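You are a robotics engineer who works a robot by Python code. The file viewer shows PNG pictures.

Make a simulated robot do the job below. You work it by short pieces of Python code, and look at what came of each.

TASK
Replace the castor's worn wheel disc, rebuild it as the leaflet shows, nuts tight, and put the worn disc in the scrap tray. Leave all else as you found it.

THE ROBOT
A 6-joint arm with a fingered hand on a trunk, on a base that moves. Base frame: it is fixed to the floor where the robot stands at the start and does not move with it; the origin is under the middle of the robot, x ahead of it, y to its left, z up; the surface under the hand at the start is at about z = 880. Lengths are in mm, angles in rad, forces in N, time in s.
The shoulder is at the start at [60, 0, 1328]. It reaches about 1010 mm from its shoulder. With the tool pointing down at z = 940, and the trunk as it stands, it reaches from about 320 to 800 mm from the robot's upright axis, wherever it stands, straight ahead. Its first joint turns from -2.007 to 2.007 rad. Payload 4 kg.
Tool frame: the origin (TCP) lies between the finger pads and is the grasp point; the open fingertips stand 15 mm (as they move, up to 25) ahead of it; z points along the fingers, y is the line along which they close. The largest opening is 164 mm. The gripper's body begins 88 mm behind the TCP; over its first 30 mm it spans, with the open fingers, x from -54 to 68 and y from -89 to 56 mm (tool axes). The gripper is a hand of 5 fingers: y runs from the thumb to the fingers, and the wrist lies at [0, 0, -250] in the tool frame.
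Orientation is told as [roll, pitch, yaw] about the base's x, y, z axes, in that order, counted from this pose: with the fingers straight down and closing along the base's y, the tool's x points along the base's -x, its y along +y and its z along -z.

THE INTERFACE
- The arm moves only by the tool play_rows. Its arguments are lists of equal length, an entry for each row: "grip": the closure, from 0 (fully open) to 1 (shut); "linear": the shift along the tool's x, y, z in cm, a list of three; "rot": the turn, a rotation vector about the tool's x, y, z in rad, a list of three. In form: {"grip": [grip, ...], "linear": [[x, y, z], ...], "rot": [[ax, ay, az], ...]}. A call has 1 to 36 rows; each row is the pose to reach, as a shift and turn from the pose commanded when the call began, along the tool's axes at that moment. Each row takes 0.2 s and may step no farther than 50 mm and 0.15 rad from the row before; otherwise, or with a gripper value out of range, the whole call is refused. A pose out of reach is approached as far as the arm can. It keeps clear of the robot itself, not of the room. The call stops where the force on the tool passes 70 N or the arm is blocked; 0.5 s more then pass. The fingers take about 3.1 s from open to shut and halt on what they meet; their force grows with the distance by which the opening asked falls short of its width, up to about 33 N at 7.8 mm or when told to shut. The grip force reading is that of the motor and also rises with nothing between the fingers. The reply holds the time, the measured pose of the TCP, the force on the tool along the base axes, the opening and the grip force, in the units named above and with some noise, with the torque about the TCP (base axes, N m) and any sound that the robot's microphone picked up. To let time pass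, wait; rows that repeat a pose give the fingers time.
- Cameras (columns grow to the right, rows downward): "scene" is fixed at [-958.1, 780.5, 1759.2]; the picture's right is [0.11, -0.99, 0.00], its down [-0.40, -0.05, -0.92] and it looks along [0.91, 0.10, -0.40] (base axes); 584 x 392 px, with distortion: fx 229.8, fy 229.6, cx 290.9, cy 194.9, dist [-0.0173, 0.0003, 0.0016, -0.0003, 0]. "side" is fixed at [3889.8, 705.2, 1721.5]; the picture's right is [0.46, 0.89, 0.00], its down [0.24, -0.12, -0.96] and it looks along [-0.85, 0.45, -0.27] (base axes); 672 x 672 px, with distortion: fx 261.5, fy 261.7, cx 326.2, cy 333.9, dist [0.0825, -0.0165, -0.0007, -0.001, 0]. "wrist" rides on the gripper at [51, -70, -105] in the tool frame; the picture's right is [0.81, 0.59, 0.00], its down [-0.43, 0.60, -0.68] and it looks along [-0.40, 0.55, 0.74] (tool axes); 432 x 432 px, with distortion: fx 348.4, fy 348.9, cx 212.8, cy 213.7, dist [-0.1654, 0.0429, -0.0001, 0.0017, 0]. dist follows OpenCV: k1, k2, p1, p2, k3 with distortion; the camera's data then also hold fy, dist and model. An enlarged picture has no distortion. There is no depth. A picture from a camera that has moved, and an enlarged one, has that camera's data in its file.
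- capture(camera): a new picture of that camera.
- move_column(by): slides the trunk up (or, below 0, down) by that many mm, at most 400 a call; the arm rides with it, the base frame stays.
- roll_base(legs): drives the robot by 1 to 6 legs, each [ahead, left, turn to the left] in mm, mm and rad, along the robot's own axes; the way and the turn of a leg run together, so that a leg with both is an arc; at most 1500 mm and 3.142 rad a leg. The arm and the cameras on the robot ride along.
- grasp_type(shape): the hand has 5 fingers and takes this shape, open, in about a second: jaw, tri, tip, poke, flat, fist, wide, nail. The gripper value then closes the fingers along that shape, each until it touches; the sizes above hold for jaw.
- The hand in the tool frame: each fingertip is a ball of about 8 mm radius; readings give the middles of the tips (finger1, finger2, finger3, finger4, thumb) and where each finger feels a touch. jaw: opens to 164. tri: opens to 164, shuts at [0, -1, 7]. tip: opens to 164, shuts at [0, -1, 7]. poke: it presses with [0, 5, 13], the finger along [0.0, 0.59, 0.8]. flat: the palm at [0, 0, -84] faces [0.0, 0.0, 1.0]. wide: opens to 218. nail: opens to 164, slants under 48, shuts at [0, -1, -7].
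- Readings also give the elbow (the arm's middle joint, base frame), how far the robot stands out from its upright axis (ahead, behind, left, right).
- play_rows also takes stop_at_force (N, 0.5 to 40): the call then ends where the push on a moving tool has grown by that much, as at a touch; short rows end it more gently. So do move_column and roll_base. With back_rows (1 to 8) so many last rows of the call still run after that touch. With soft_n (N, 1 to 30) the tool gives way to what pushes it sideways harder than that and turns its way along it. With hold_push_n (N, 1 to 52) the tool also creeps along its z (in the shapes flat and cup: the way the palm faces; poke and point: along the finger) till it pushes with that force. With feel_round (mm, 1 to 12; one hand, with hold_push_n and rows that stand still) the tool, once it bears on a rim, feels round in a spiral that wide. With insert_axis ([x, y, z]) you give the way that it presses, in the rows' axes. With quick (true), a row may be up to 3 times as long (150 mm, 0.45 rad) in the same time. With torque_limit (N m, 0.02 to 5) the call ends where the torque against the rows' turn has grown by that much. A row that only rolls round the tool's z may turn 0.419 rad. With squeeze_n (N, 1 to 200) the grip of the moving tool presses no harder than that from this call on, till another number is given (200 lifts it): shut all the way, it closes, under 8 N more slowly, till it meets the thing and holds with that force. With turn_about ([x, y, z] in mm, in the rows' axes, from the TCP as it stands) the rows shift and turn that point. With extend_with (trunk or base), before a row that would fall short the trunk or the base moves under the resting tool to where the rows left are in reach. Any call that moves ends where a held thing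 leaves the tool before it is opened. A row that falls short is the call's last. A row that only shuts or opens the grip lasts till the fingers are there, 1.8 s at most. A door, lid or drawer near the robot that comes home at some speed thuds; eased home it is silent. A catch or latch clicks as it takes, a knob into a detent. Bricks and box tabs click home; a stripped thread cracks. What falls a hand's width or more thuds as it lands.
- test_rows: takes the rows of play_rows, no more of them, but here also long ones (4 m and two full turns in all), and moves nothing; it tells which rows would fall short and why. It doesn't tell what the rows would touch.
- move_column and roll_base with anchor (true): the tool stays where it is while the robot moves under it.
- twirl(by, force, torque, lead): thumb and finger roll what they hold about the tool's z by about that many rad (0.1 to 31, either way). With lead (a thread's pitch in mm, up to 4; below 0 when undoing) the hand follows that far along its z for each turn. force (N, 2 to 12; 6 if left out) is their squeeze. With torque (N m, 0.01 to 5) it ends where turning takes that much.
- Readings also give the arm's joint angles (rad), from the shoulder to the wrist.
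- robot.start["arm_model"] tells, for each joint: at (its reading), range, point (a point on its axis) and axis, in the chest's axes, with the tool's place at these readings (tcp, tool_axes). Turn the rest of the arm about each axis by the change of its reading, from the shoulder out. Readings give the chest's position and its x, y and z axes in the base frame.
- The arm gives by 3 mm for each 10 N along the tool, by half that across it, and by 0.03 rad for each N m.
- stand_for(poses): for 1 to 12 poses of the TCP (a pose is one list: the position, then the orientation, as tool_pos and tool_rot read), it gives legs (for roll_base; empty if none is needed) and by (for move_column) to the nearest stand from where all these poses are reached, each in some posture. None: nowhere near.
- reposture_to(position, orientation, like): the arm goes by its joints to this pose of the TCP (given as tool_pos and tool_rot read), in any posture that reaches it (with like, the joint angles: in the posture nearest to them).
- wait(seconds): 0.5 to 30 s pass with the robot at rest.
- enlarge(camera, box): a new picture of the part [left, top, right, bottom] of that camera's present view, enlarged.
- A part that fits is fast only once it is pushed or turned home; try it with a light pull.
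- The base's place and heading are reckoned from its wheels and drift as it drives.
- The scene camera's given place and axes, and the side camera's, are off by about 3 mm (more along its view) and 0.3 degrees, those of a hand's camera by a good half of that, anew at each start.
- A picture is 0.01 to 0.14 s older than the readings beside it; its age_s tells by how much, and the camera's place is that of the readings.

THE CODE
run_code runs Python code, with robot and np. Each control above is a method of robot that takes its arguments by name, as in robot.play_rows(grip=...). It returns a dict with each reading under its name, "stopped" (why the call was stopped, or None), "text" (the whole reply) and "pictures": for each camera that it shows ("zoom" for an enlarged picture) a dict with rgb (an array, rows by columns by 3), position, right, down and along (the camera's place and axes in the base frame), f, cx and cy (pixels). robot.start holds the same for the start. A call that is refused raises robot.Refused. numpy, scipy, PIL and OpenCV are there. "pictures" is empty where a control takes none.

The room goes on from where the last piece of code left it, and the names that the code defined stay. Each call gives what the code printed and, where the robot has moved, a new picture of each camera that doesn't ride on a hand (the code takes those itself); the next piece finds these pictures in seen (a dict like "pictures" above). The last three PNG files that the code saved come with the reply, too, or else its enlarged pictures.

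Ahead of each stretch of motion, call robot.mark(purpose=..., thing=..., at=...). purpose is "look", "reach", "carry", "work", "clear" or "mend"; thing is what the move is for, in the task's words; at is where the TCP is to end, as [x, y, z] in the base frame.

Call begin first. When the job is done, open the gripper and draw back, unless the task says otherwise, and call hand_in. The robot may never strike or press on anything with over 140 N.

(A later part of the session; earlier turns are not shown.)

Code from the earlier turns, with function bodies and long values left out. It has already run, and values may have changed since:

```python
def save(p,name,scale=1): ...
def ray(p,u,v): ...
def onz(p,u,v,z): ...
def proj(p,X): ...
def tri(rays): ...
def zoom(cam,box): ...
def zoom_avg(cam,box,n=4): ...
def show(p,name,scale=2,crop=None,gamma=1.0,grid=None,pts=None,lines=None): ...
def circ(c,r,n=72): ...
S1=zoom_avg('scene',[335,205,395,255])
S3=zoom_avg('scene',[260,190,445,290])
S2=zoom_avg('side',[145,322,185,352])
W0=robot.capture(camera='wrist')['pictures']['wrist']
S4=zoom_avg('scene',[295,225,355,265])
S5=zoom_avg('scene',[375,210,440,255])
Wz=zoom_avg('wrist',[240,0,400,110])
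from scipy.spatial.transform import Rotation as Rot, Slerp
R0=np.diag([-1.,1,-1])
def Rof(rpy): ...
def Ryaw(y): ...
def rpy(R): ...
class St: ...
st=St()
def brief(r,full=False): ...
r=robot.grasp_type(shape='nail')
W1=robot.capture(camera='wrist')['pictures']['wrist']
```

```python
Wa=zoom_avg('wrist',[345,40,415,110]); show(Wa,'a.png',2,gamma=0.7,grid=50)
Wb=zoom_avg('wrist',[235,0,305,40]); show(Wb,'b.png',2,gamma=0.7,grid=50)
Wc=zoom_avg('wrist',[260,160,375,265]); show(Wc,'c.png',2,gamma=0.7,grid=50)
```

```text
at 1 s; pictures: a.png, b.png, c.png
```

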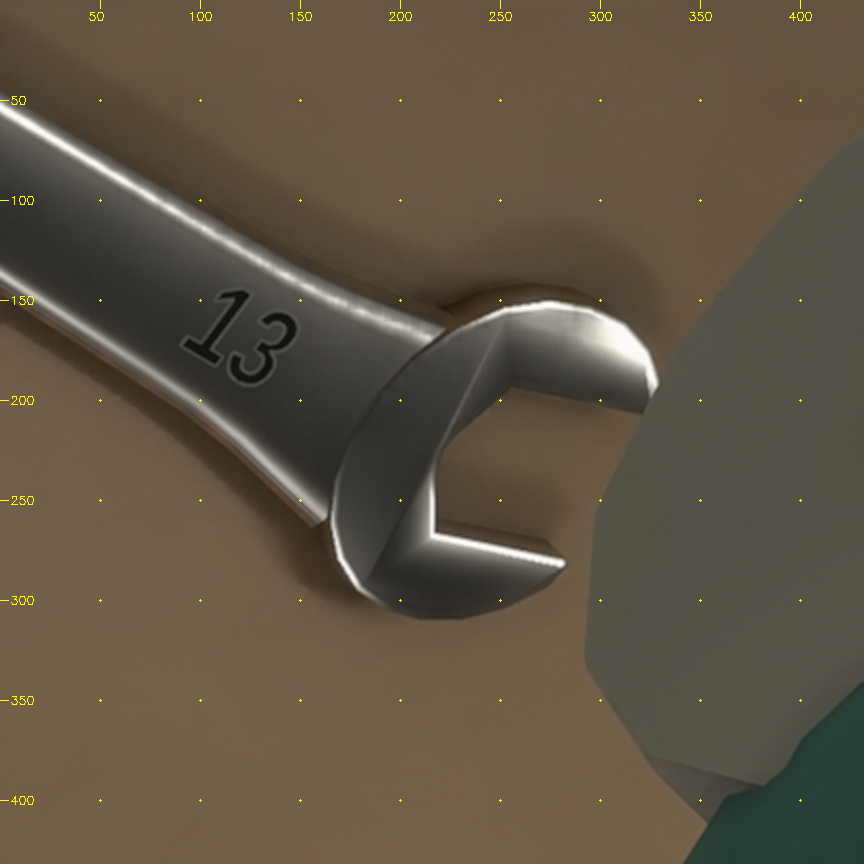

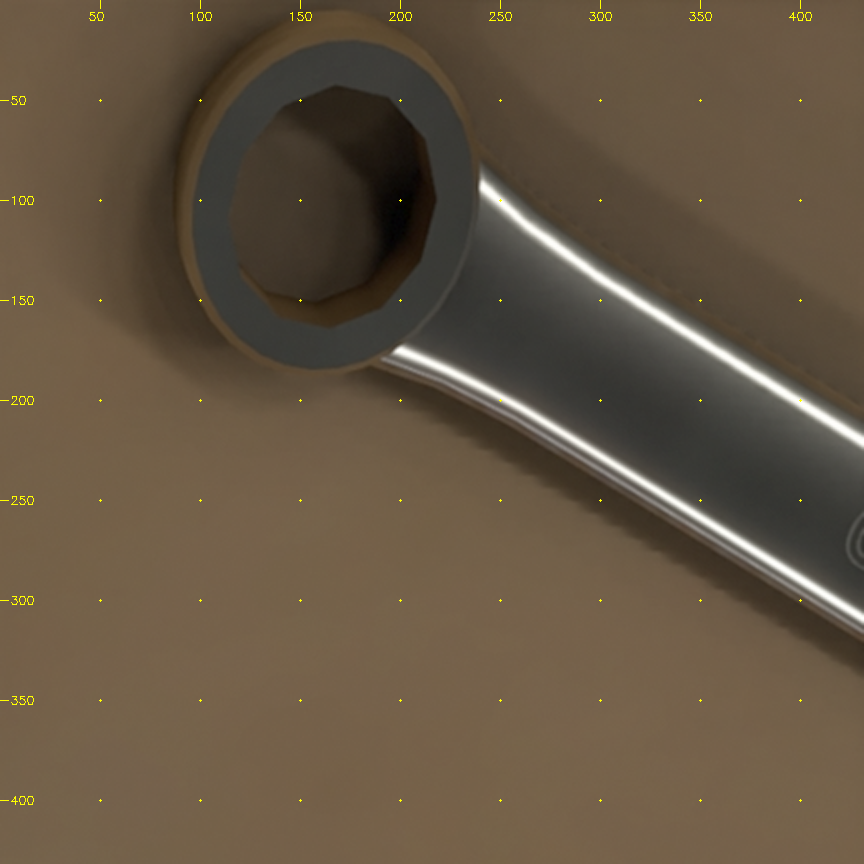

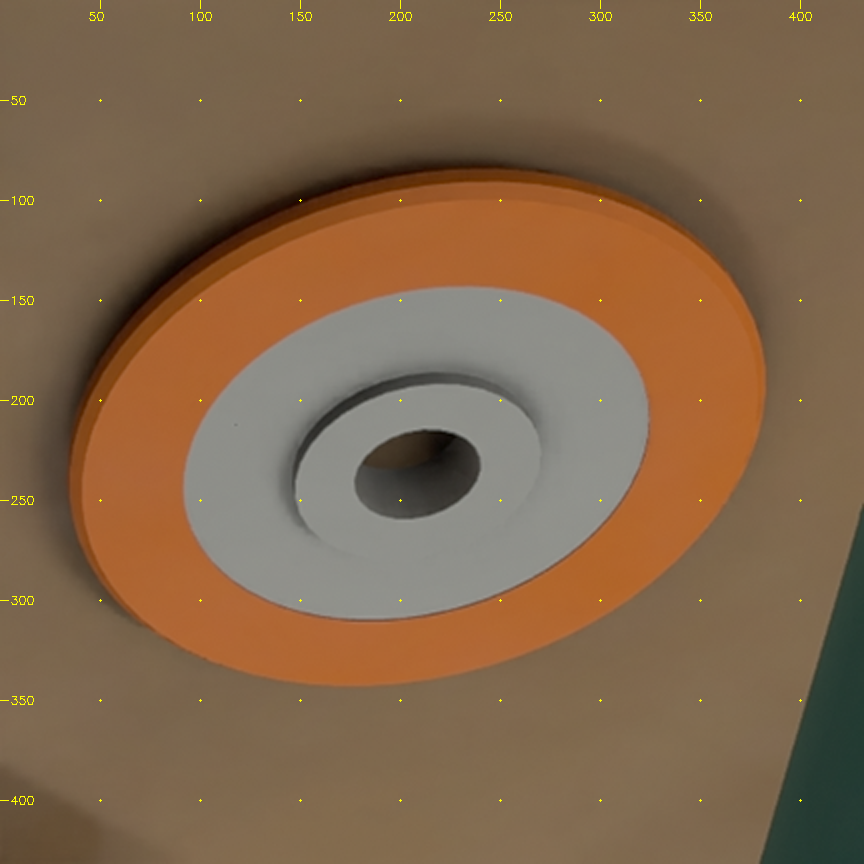

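```python
from scipy.interpolate import PchipInterpolator
LOG=[]
def sync(r):
    st.p=np.array(r['tool_pos'],float); st.R=Rof(r['tool_rot'])
def rows_of(P,Rs,G):
    lin=[(st.R.T@(np.array(p)-st.p)/10).round(4).tolist() for p in P]
    rot=[Rot.from_matrix(st.R.T@R).as_rotvec().round(5).tolist() for R in Rs]
    return dict(grip=[float(np.clip(g,0,1)) for g in G],linear=lin,rot=rot)
def play(P,Rs,G,full=False,quiet=False,**kw):
    r=robot.play_rows(**rows_of(P,Rs,G),**kw); st.last=r; st.g=float(G[-1]); LOG.append(r['text'])
    if r['stopped'] or 'hold_push_n' in kw or 'soft_n' in kw: sync(r)
    else: st.p=np.array(P[-1],float); st.R=Rs[-1]
    if not quiet: brief(r,full)
    return r
def rounded(pts,rad):
    pts=[np.array(p,float) for p in pts]; out=[pts[0]]
    for i in range(1,len(pts)-1):
        a,b,c=pts[i-1],pts[i],pts[i+1]
        la=np.linalg.norm(b-a); lc=np.linalg.norm(c-b)
        if la<1e-6 or lc<1e-6: continue
        rr=rad[i-1] if np.ndim(rad) else rad
        ra=min(rr,la*(1.0 if i==1 else .5)); rc=min(rr,lc*(1.0 if i==len(pts)-2 else .5))
        A=b+(a-b)/la*ra; C=b+(c-b)/lc*rc
        for t in np.linspace(0,1,20): out.append((1-t)**2*A+2*t*(1-t)*b+t*t*C)
    out.append(pts[-1]); return np.array(out)
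def plan(pts,R=None,g=None,v=45,acc=14,rad=30,v0=0,v1=0,rspan=(0,1),gspan=(0,1),nmin=1,wmax=0.13):
    C=rounded([st.p]+list(pts),rad); s=np.r_[0,np.cumsum(np.linalg.norm(np.diff(C,axis=0),axis=1))]; L=max(s[-1],1e-6)
    ss=np.linspace(0,L,600); vv=np.minimum(v,np.minimum(np.sqrt(v0**2+2*acc*ss+1e-3),np.sqrt(v1**2+2*acc*(L-ss)+1e-3)))
    tt=np.r_[0,np.cumsum(np.diff(ss)/(0.5*(vv[1:]+vv[:-1])))]
    if R is None: R=st.R
    if g is None: g=st.g
    rv=Rot.from_matrix(R@st.R.T).as_rotvec(); ang=np.linalg.norm(rv)
    n=max(int(np.ceil(tt[-1])),nmin,int(np.ceil(1.5*ang/wmax/(rspan[1]-rspan[0]))))
    T=np.arange(1,n+1)/n; S=np.interp(T*tt[-1],tt,ss)
    P=np.stack([np.interp(S,s,C[:,k]) for k in range(3)],1); P[-1]=C[-1]
    x=np.clip((T-rspan[0])/(rspan[1]-rspan[0]),0,1); x=x*x*(3-2*x)
    Rs=[Rot.from_rotvec(rv*k).as_matrix()@st.R for k in x]
    y=np.clip((T-gspan[0])/(gspan[1]-gspan[0]),0,1); G=st.g+(g-st.g)*y
    return list(P),Rs,list(G)
def go(pts,R=None,g=None,full=False,quiet=False,kw=None,**pk):
    P,Rs,G=plan(pts,R,g,**pk)
    return play(P,Rs,G,full=full,quiet=quiet,**(kw or {}))
def wrist(): return robot.capture(camera='wrist')['pictures']['wrist']
def zoom_at(cam,X,half,n=3,base=None):
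    if base is None: base=wrist() if cam=='wrist' else robot.start['pictures'][cam]
    u,v=proj(base,X)[0]; H,W=base['rgb'].shape[:2]
    hw=half*(W/H)
    u=np.clip(u,hw,W-hw); v=np.clip(v,half,H-half)
    return zoom_avg(cam,[u-hw,v-half,u+hw,v+half],n)
YAW=0.40
st.p=np.array([509.05,-21,1117.2]); st.R=Rof([-0.001,0.004,0])
robot.mark(purpose='reach',thing='front nut',at=[335,440,995])
r=go([[440,180,1115],[365,330,1095]],Ryaw(0.3),0.2,rad=150,full=True)
WA=wrist(); show(WA,'a.png',2,grid=50)
```

```text
t: 4.5
tool_pos: [365.3, 330.8, 1096.4]
tool_rot: [0.004, -0.005, 0.297]
ft_force: [-0.3, 1.0, -0.1]
ft_torque: [0.01, -0.01, 0.0]
width: 130.4
grasp_force: 0.1
shape: nail
fingertips: [[113.3, -36.0, -10.9], [42.7, 60.5, 7.1], [-42.8, 59.4, 6.6], [-112.2, -35.7, -10.7], [0.3, -73.4, 5.2]]
joint angles: [-0.822, 0.375, 0.0, 2.101, 0.0, 0.656, -1.045]
elbow: [170.7, 122.1, 1642.1]
joints allow a turn about the tool's z of: [4.014, -1.92]
trunk travel left (down, up): [-856.0, 134.0]
robot x, y, heading: [2.8, -1.3, 0.004]
stands out: [495.0, 308.0, 419.0, 308.0]
chest position: [1.2, 3.2, 1327.0]
chest axes: [[1.0, 0.0, -0.0007], [0.0, 1.0, -0.0021], [0.0007, 0.0021, 1.0]]
at 5 s; pictures: scene, side, a.png
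```

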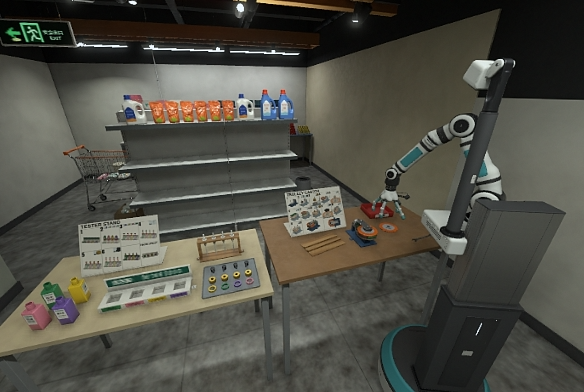

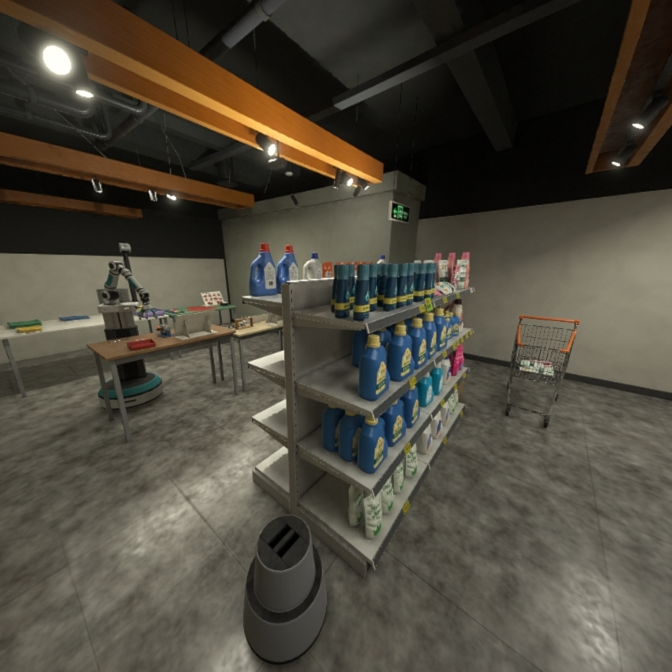

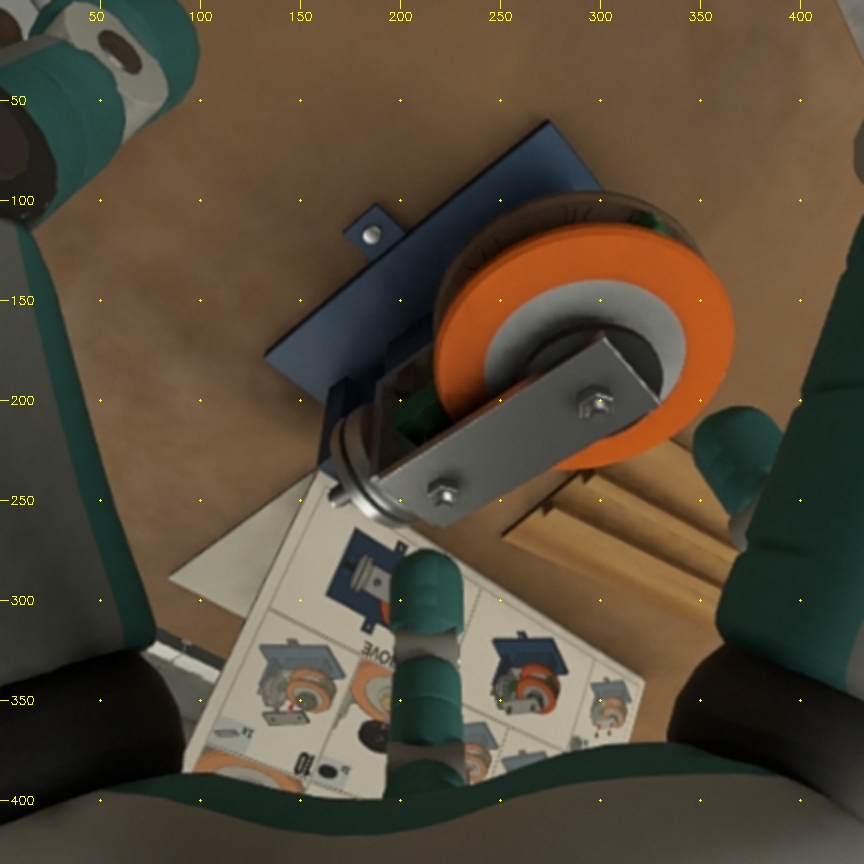

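```python
WA1=zoom_avg('wrist',[262,165,334,237]); show(WA1,'a.png',2,gamma=0.7,grid=50)
WA2=zoom_avg('wrist',[186,210,258,282]); show(WA2,'b.png',2,gamma=0.7,grid=50)
WA3=zoom_avg('wrist',[160,95,370,290]); show(WA3,'c.png',2.5,gamma=0.6,grid=50)
print({k:v for k,v in WA1.items() if k!='rgb'}); print({k:v for k,v in WA2.items() if k!='rgb'})
```

```text
{'position': array([ 337.9,  248.4, 1201.5]), 'right': array([-0.9454,  0.326 , -0.0036]), 'down': array([0.2364, 0.6932, 0.6809]), 'along': array([ 0.2244,  0.6429, -0.7323]), 'f': 2019.5, 'cx': -286.0, 'cy': 291.1, 'age_s': 0.055}
{'position': array([ 337.9,  248.4, 1201.5]), 'right': array([-0.9454,  0.326 , -0.0036]), 'down': array([0.2364, 0.6932, 0.6809]), 'along': array([ 0.2244,  0.6429, -0.7323]), 'f': 2073.5, 'cx': 160.9, 'cy': 22.1, 'age_s': 0.055}
at 5 s; pictures: a.png, b.png, c.png
```

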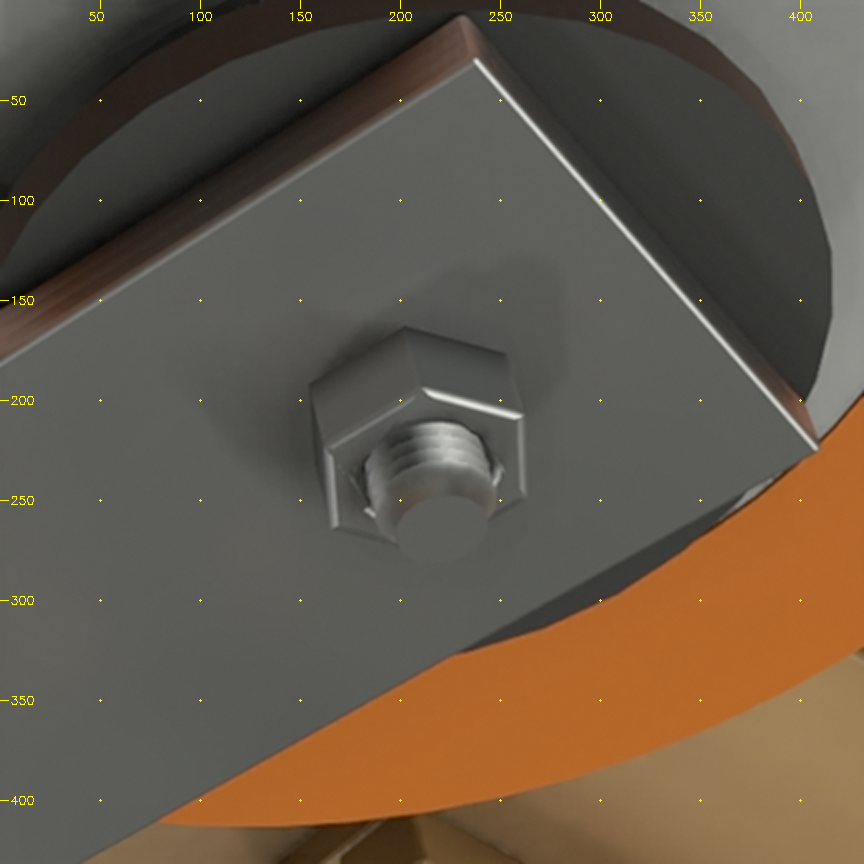

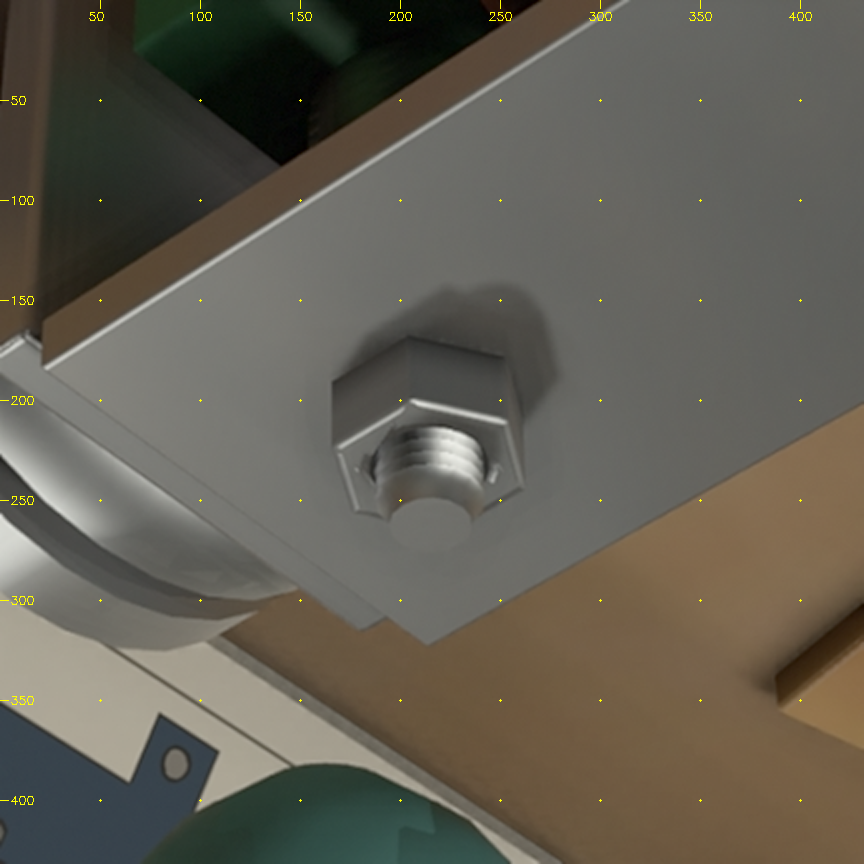

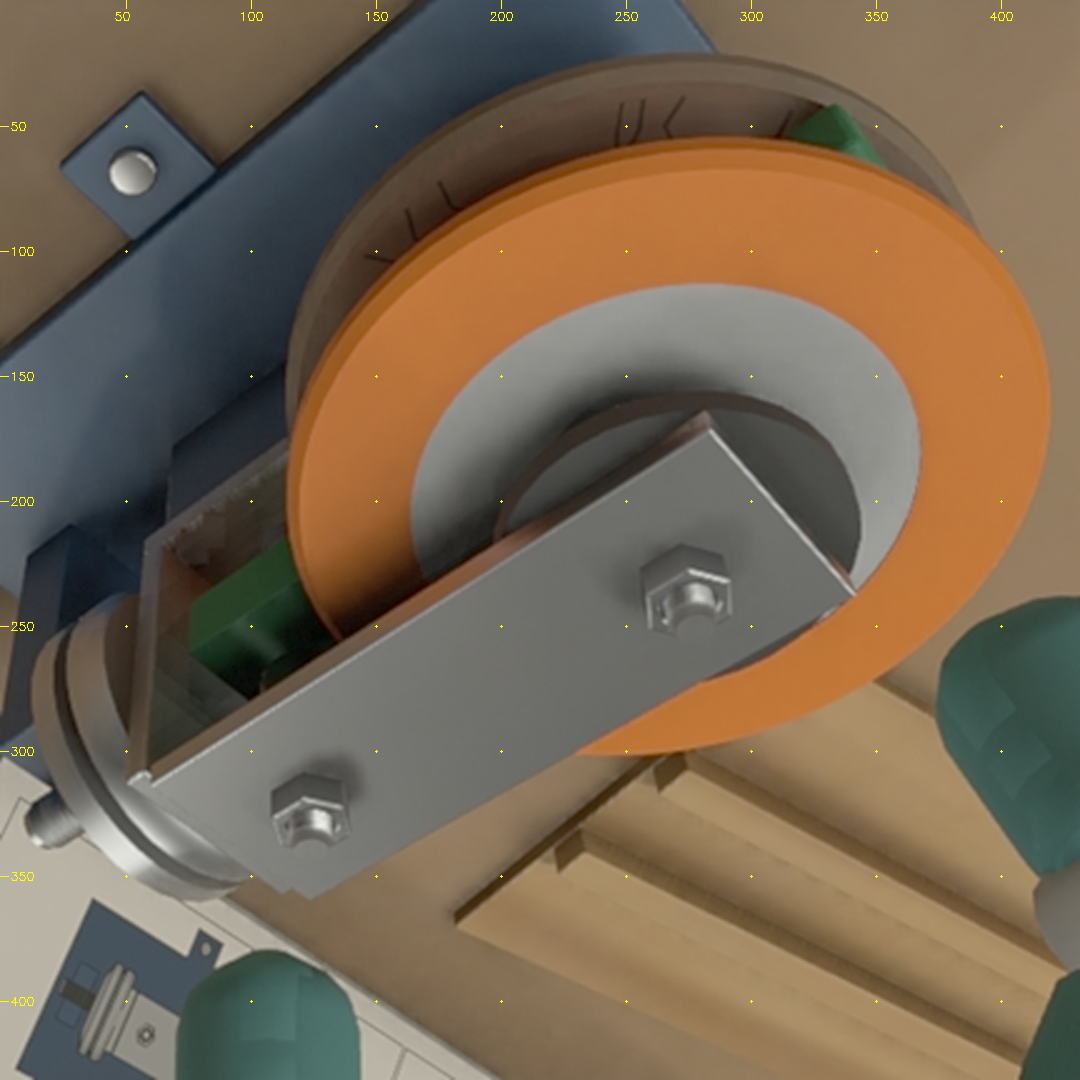

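```python
print('front',tri([ray(WA1,221,264.5),ray(S1,312,165)]))
print('rear',tri([ray(WA2,215,261.5),ray(S1,259.5,118)]))
cs=[(WA1,237,29.5),(WA1,409,224.5),(WA2,214,321.5),(WA2,21,184.5)]
ss=[(348,182),(301.5,190.5),(223.5,121.5),(268.5,113.5)]
for c,s in zip(cs,ss): print(tri([ray(*c),ray(S1,*s)]))
for z in (986,988,990):
    Q=np.array([onz(*c,z) for c in cs]); print(z,Q.round(1), np.linalg.norm(Q-np.roll(Q,1,0),axis=1).round(2), np.arctan2(*(Q[3]-Q[0])[[1,0]]), np.arctan2(*(Q[2]-Q[1])[[1,0]]))
    N=np.array([onz(WA1,*uv,z) for uv in [(155,192),(202,163),(252.5,176.5)]]); print(N.round(1), np.linalg.norm(N[0]-N[2]))
    a=onz(WA1,221,264.5,z+12.5);b=onz(WA2,215,261.5,z+12.5); print(a,b,np.linalg.norm(a-b))
print(tri([ray(WA,274.5,59.5),ray(S1,386,300.5)]))
WL=zoom_avg('wrist',[90,240,325,400]); show(WL,'a.png',2.5,gamma=0.7)
```

```text
front (array([ 333.36944529,  440.87320479, 1001.38475314]), [0.4, 0.4])
rear (array([ 406.53111385,  470.61884909, 1001.77900691]), [0.96, 0.96])
(array([325.18871584, 412.20961379, 991.46192742]), [0.73, 0.73])
(array([307.88883585, 451.99515401, 991.75943491]), [0.37, 0.37])
(array([415.48129353, 497.54672249, 990.86358099]), [0.34, 0.34])
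(array([432.70898609, 457.23633635, 991.34918376]), [0.19, 0.19])
986 [[324.5 415.7 986. ]
 [306.9 457.1 986. ]
 [417.5 503.8 986. ]
 [435.3 462.8 986. ]] [120.38  45.05 120.06  44.65] 0.40222391533254104 0.3988635032250163
[[339.7 439.6 986. ]
 [332.6 436.5 986. ]
 [326.4 441.2 986. ]] 13.35453812456585
[333.50764339 444.13532075 998.5       ] [408.39255545 475.51398181 998.5       ] 81.19341367947041
988 [[324.6 414.1 988. ]
 [307.2 455.2 988. ]
 [416.8 501.4 988. ]
 [434.4 460.8 988. ]] [119.26  44.64 118.95  44.24] 0.40222391533254115 0.39886350322501546
[[339.7 437.8 988. ]
 [332.7 434.8 988. ]
 [326.5 439.4 988. ]] 13.230598095567554
[ 333.55091783  442.20689395 1000.5       ] [ 407.69804752  473.27640564 1000.5       ] 80.3934785693278
990 [[324.8 412.5 990. ]
 [307.5 453.3 990. ]
 [416.1 499.  990. ]
 [433.5 458.8 990. ]] [118.15  44.22 117.83  43.82] 0.40222391533254076 0.39886350322501585
[[339.7 436.1 990. ]
 [332.7 433.  990. ]
 [326.6 437.6 990. ]] 13.106658066569253
[ 333.59419228  440.27846714 1002.5       ] [ 407.00353958  471.03882946 1002.5       ] 79.5935434591853
(array([321.06868686, 366.92803877, 883.24210455]), [1.55, 1.55])
at 5 s; pictures: a.png
```

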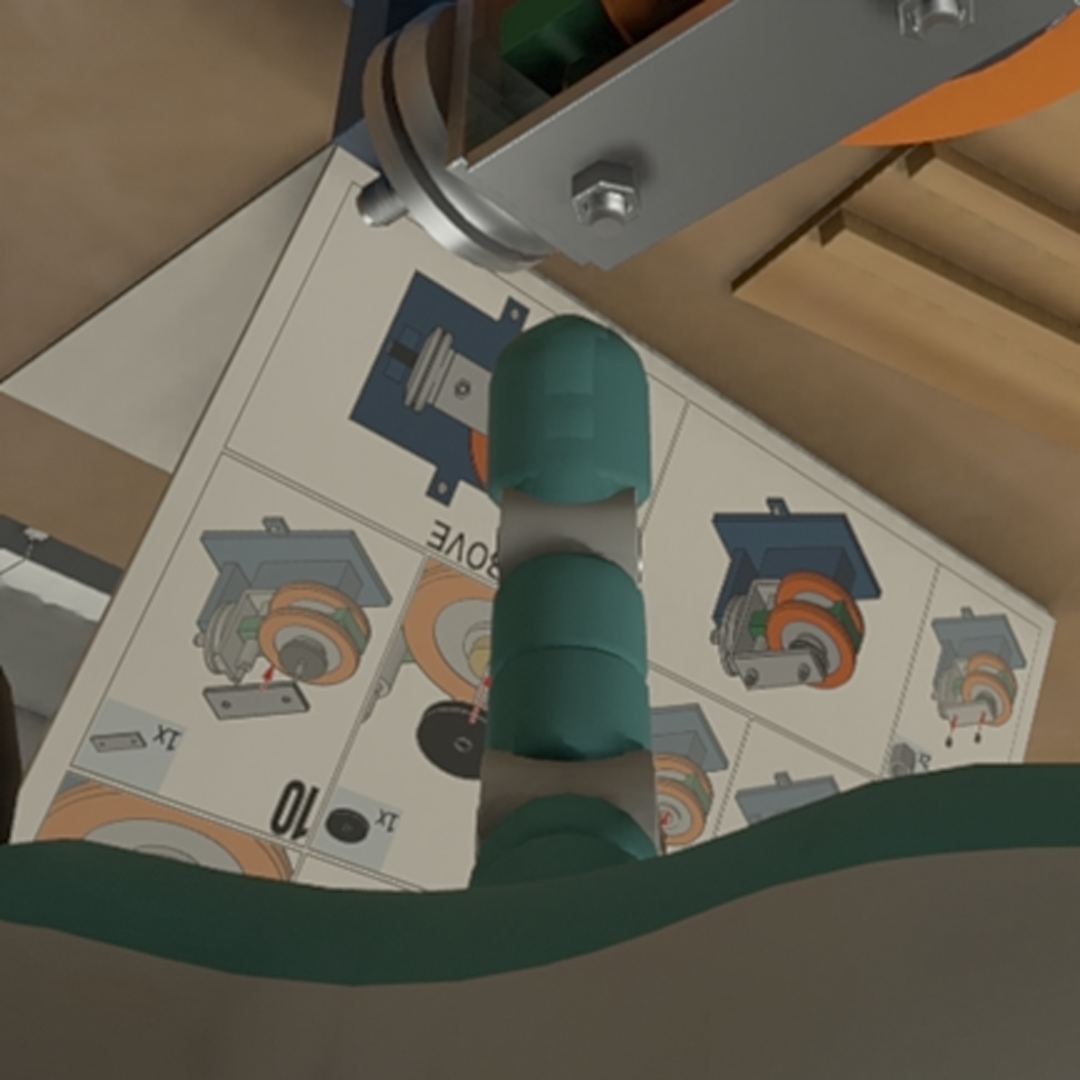

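```python
A=np.array([333.5,441.0]); B=np.array([407.2,472.1])
U=np.array([np.cos(YAW),np.sin(YAW),0]); V=np.array([-np.sin(YAW),np.cos(YAW),0]); Z=np.array([0,0,1.])
def P3(xy,z): return np.array([xy[0],xy[1],z],float)
def gw(w): return 1-w/164.
r=go([P3(A,1075),P3(A,1025)],Ryaw(YAW),gw(25),rad=60,nmin=10,full=True)
WB=wrist(); show(WB,'a.png',2,grid=50,gamma=0.7,pts=[P3(A,1001.5),P3(B,1001.5)])
WB1=zoom_at('wrist',P3(A,997),45,base=WB); show(WB1,'b.png',2,grid=50,gamma=0.7,pts=[P3(A,1001.5)])
SB=zoom_at('scene',P3(A,1010),16); show(SB,'c.png',2,grid=50,gamma=0.7,pts=[P3(A,1001.5),r['tool_pos']])
```

```text
t: 7.0
tool_pos: [332.7, 440.6, 1026.2]
tool_rot: [-0.002, 0.002, 0.396]
ft_force: [0.0, -0.2, -0.4]
ft_torque: [0.01, -0.01, 0.0]
width: 30.5
grasp_force: 0.1
shape: nail
fingertips: [[113.3, -36.0, -10.9], [14.0, 18.8, -6.6], [-13.4, 19.2, -6.5], [-112.2, -35.7, -10.7], [0.1, -22.8, -7.6]]
joint angles: [-1.014, 0.658, 0.0, 1.857, 0.002, 0.625, -0.955]
elbow: [189.6, 210.2, 1584.6]
joints allow a turn about the tool's z of: [3.84, -1.92]
trunk travel left (down, up): [-856.0, 134.0]
robot x, y, heading: [2.8, -1.3, 0.004]
stands out: [462.0, 308.0, 517.0, 308.0]
chest position: [0.8, 3.5, 1328.4]
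chest axes: [[1.0, 0.0, -0.0008], [0.0, 1.0, -0.0026], [0.0008, 0.0026, 1.0]]
at 7 s; pictures: scene, side, a.png, b.png, c.png
```

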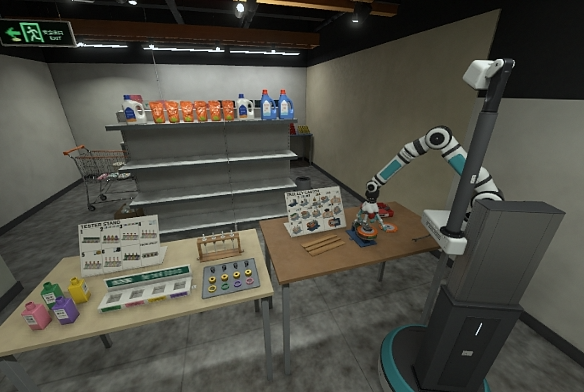

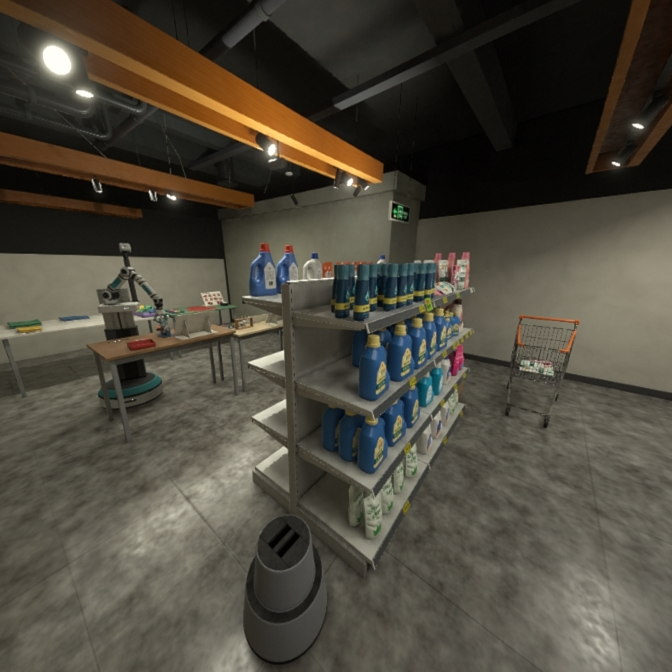

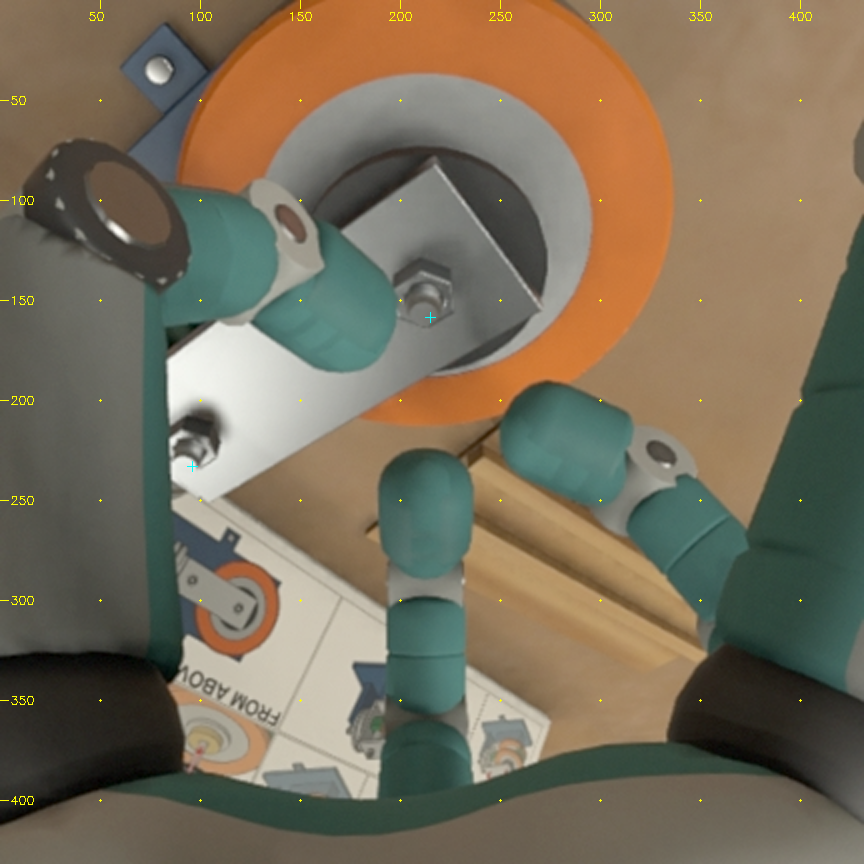

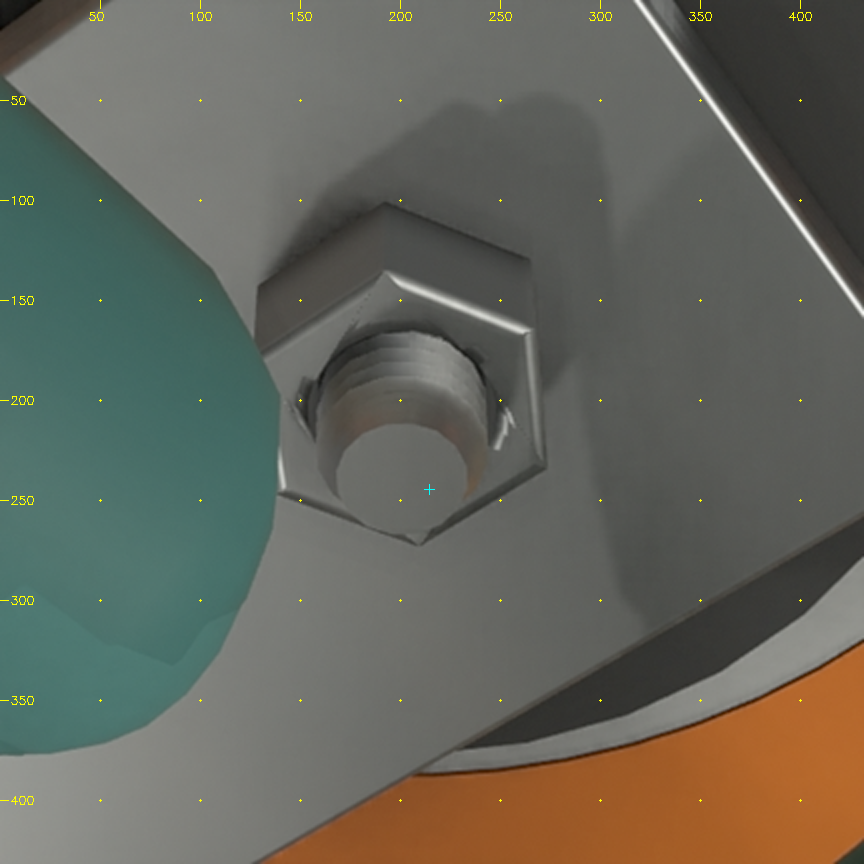

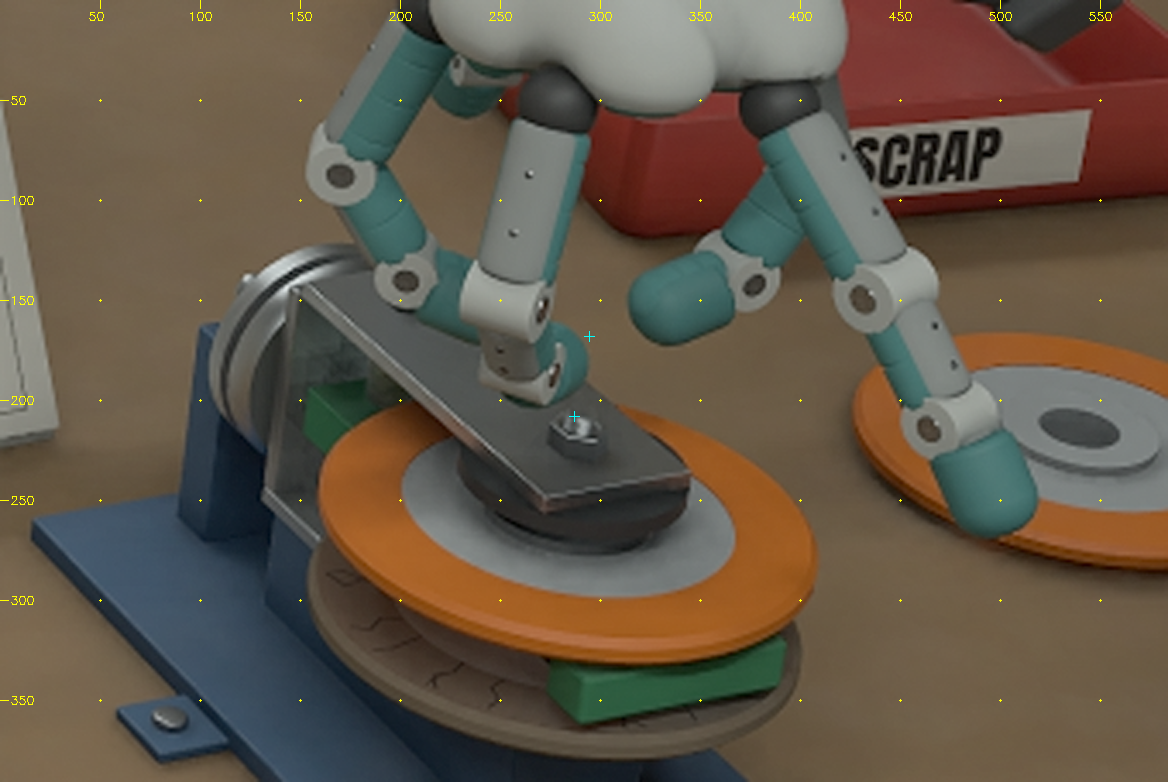

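```python
print(tri([ray(WA1,221,264.5),ray(WB1,201,239.5)]))
print(tri([ray(S1,312,165),ray(WB1,201,239.5)]))
for z in (1000,1001.5,1003): print(onz(WB1,201,239.5,z))
for i in range(3):
    r=robot.capture(camera='wrist'); w=r['pictures']['wrist']; print(r['text'],w['position'],w['along'],w['right'],w['age_s'])
Rm=Rof(st.last['tool_rot']); pm=np.array(st.last['tool_pos'])
print(Rm.T@(WB['position']-pm), Rm.T@WB['right'],Rm.T@WB['down'],Rm.T@WB['along'])
print(st.R.T@(WB['position']-st.p), st.R.T@WB['right'],st.R.T@WB['down'],st.R.T@WB['along'])
Rm=Rof([0.004,-0.005,0.297]); pm=np.array([365.3,330.8,1096.4])
print(Rm.T@(WA['position']-pm), Rm.T@WA['right'],Rm.T@WA['down'],Rm.T@WA['along'])
Rm=Rof([-0.002,0.004,0]); pm=np.array([509.2,-21.1,1117.3])
print(Rm.T@(W1['position']-pm), Rm.T@W1['right'],Rm.T@W1['down'],Rm.T@W1['along'])
print(W0['position'],W0['along'],W1['position'],W1['along'])
```

```text
(array([ 333.7979947 ,  437.52574977, 1005.50396363]), [0.17, 0.17])
(array([ 334.54055335,  440.50105969, 1000.5752364 ]), [0.29, 0.29])
[ 334.79570907  441.17090648 1000.        ]
[ 334.56498886  440.21046201 1001.5       ]
[ 334.33426865  439.25001753 1003.        ]
taken [ 314.6  357.1 1131.3] [ 0.1548  0.6588 -0.7363] [-9.734e-01  2.292e-01  4.000e-04] 0.041
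taken [ 314.6  357.1 1131.3] [ 0.1548  0.6588 -0.7363] [-9.734e-01  2.292e-01  4.000e-04] 0.041
taken [ 314.6  357.1 1131.3] [ 0.1548  0.6588 -0.7363] [-9.734e-01  2.292e-01  4.000e-04] 0.041
[  49.11790438  -70.26617584 -104.86165173] [8.09659471e-01 5.86934322e-01 4.54525316e-05] [-0.43098187  0.5945984  -0.67875387] [-0.39841161  0.54957508  0.73440697]
[  50.08025171  -69.91701073 -106.3       ] [ 8.07306088e-01  5.90166994e-01 -4.00000000e-04] [-0.43471649  0.59422061 -0.6767    ] [-0.39912905  0.54651302  0.7363    ]
[  49.78886361  -70.35177016 -105.63251155] [0.80861226 0.5883984  0.00191055] [-0.43231621  0.59637793 -0.67636682] [-0.3990555   0.54614013  0.73649489]
[  50.51679809  -68.30806119 -103.96235803] [0.80899833 0.5877029  0.0008606 ] [-0.43119414  0.59464415 -0.67852084] [-0.39934602  0.54867032  0.73461264]
[ 458.7  -89.1 1221.3] [ 0.3972  0.5478 -0.7364] [ 459.1  -89.2 1221.6] [ 0.3964  0.5472 -0.7373]
at 7 s; pictures: none, as the robot has not moved
```

```python
A=np.array([334.4,440.4])
OFF=np.array([0.7,0.3,-1.0])   # commanded minus measured
go([P3(A,1000)+OFF],g=0.89,v1=4,quiet=True)
r=go([P3(A,987)+OFF],v=2.5,v0=2.5,v1=2.5,kw=dict(stop_at_force=3),full=True)
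WC=wrist(); show(WC,'a.png',2,grid=50,gamma=0.7,pts=[P3(A,1001.5),P3(B,1001.5)])
WC1=zoom_at('wrist',P3(A,997),70,base=WC); show(WC1,'b.png',2,grid=50,gamma=0.7,pts=[P3(A,1001.5)])
SB=zoom_at('scene',P3(A,1000),16); show(SB,'c.png',2,grid=50,gamma=0.7)
```

```text
t: 9.5
tool_pos: [333.0, 439.9, 994.4]
tool_rot: [0.0, 0.002, 0.396]
ft_force: [0.3, -0.1, 1.3]
ft_torque: [0.0, -0.01, 0.0]
width: 18.0
grasp_force: 0.0
shape: nail
fingertips: [[112.2, -35.6, -11.4], [10.6, 13.0, -7.6], [-9.8, 12.5, -7.8], [-112.7, -37.0, -11.6], [-0.5, -17.2, -7.1]]
joint angles: [-1.014, 0.73, 0.0, 1.84, 0.002, 0.572, -0.955]
elbow: [202.4, 222.1, 1566.3]
joints allow a turn about the tool's z of: [3.84, -1.92]
trunk travel left (down, up): [-856.0, 134.0]
robot x, y, heading: [2.8, -1.3, 0.004]
stands out: [464.0, 308.0, 513.0, 308.0]
chest position: [0.8, 3.5, 1328.4]
chest axes: [[1.0, 0.0, -0.0008], [0.0, 1.0, -0.0026], [0.0008, 0.0026, 1.0]]
stopped in row 5: the force on the tool changed by as much as was asked; the commanded pose now lies on the row's line, as far along as the tool got
at 10 s; pictures: scene, side, a.png, b.png, c.png
```

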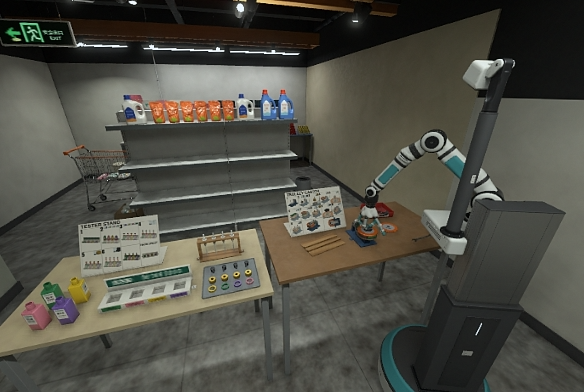

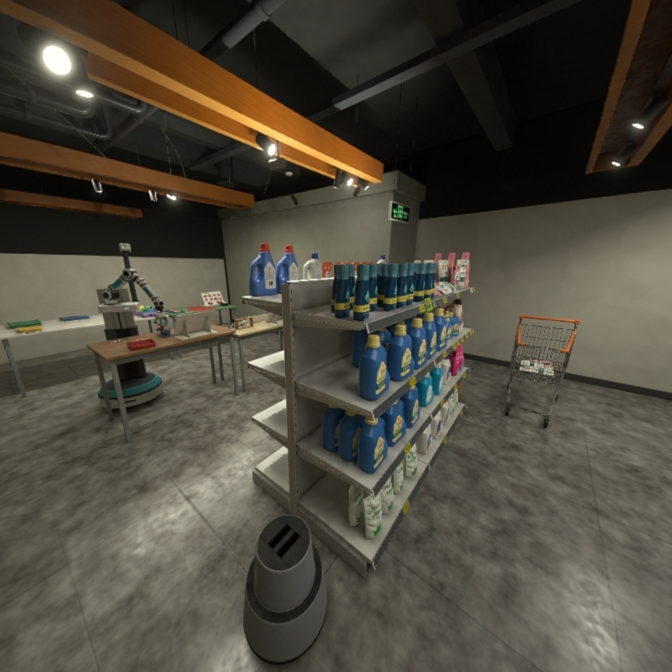

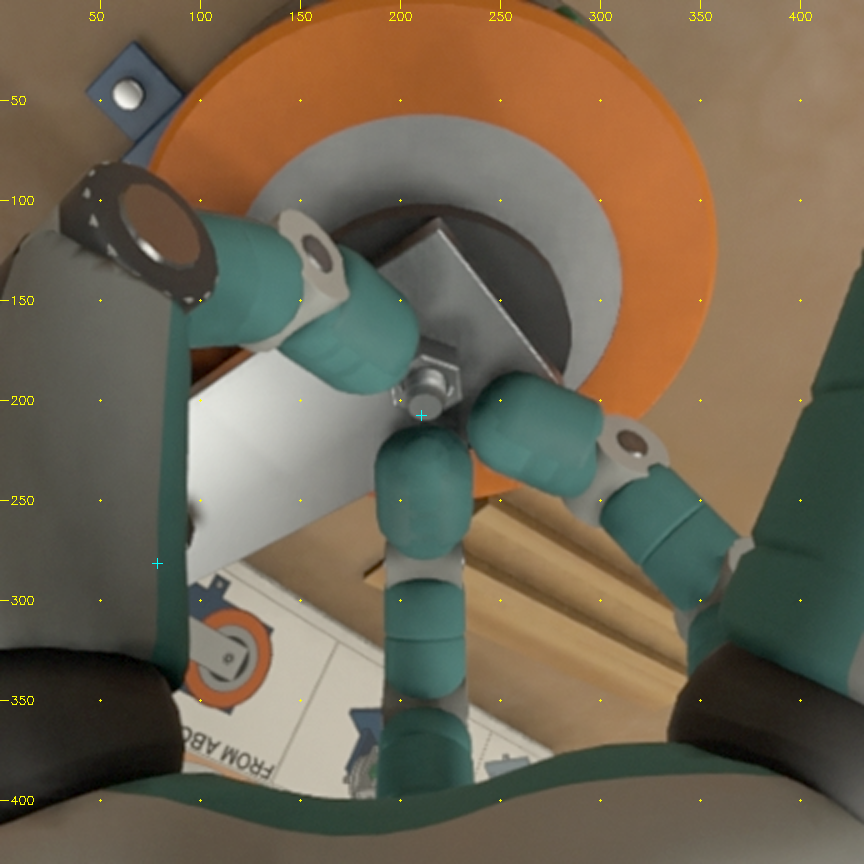

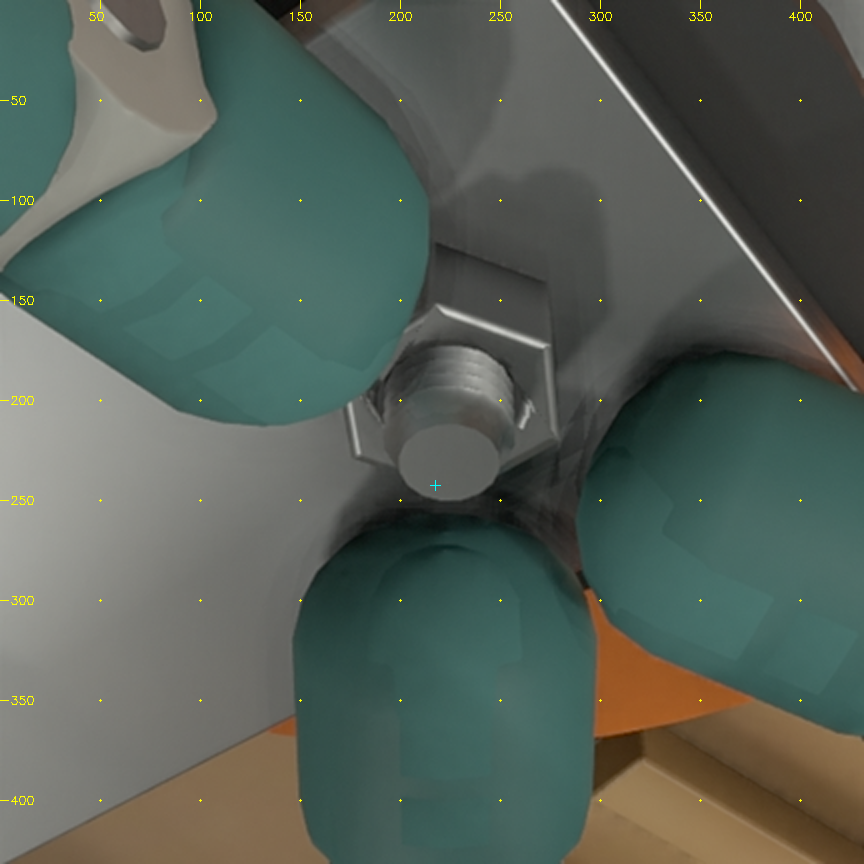

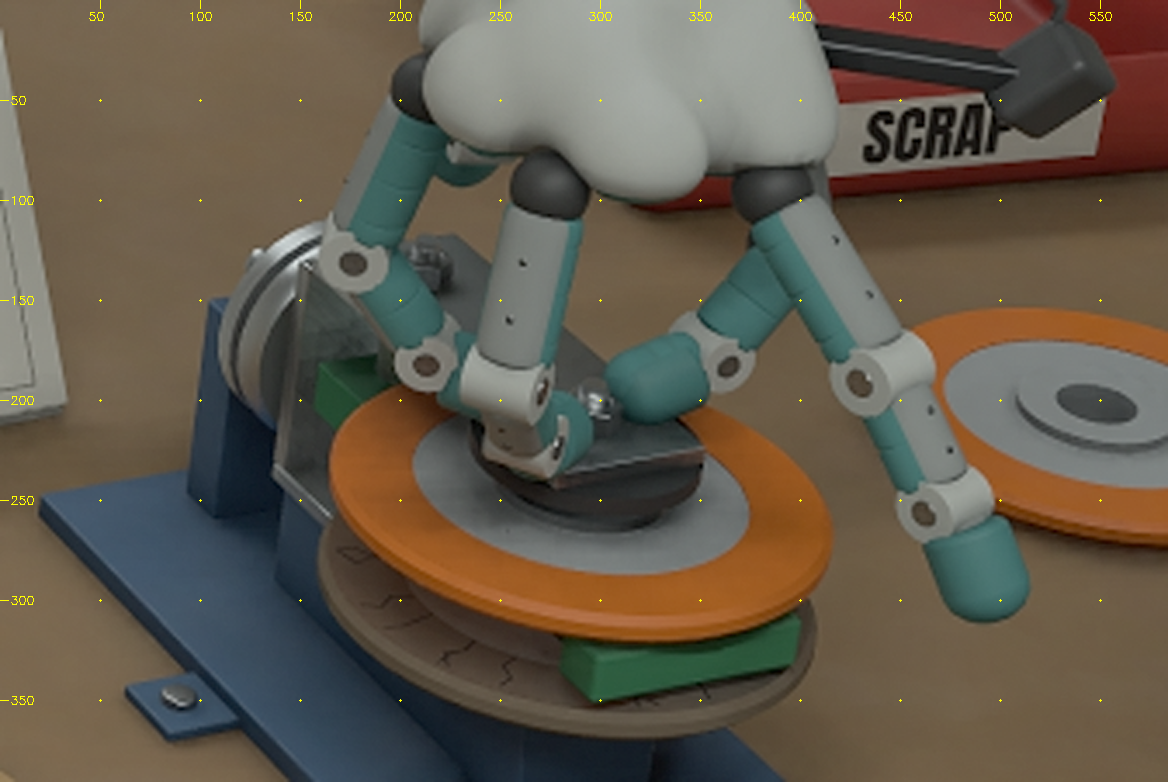

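```python
print(onz(WC1,224.5,231,1001.5), tri([ray(WA1,221,264.5),ray(WB1,201,239.5),ray(WC1,224.5,231),ray(S1,312,165)]))
robot.mark(purpose='work',thing='front nut',at=[334,440,1003])
r=robot.twirl(by=-6.28,force=8,torque=1.0,lead=-1.25); brief(r,True); sync(r); st.last=r
WC=wrist()
WC2=zoom_at('wrist',P3(A,997),70,base=WC); show(WC2,'b.png',2,grid=50,gamma=0.7,pts=[P3(A,1001.5)])
```

```text
[ 333.10201569  438.85628972 1001.5       ] (array([ 333.82037756,  440.49373574, 1000.94465026]), [0.96, 0.82, 1.02, 0.16])
t: 44.5
tool_pos: [333.0, 437.2, 1005.3]
tool_rot: [0.007, 0.001, -1.205]
ft_force: [0.4, 0.4, -0.6]
mean force: [0.63, 0.03, -0.56]
ft_torque: [0.03, 0.0, 0.0]
width: 0.0
grasp_force: 5.6
shape: nail
fingertips: [[91.1, -30.5, 3.2], [5.7, 6.9, -7.5], [-5.8, 5.9, -6.5], [-98.1, -32.3, 0.9], [-0.1, -9.4, -6.8]]
touch: [-, [1.9, 2.8, 0.0], [-2.1, 3.1, -1.4], -, [-0.2, -3.8, 0.0]]
joint angles: [-1.012, 0.698, 0.0, 1.862, -0.003, 0.574, 0.651]
elbow: [196.6, 217.3, 1575.6]
trunk travel left (down, up): [-856.0, 134.0]
robot x, y, heading: [2.8, -1.3, 0.004]
stands out: [397.0, 308.0, 524.0, 308.0]
chest position: [0.9, 3.5, 1328.4]
chest axes: [[1.0, 0.0, -0.0009], [0.0, 1.0, -0.0027], [0.0009, 0.0027, 1.0]]
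fingers rolled: -4.73
strokes: 3
stopped: the grip shut on nothing
at 44 s; pictures: scene, side, b.png
```

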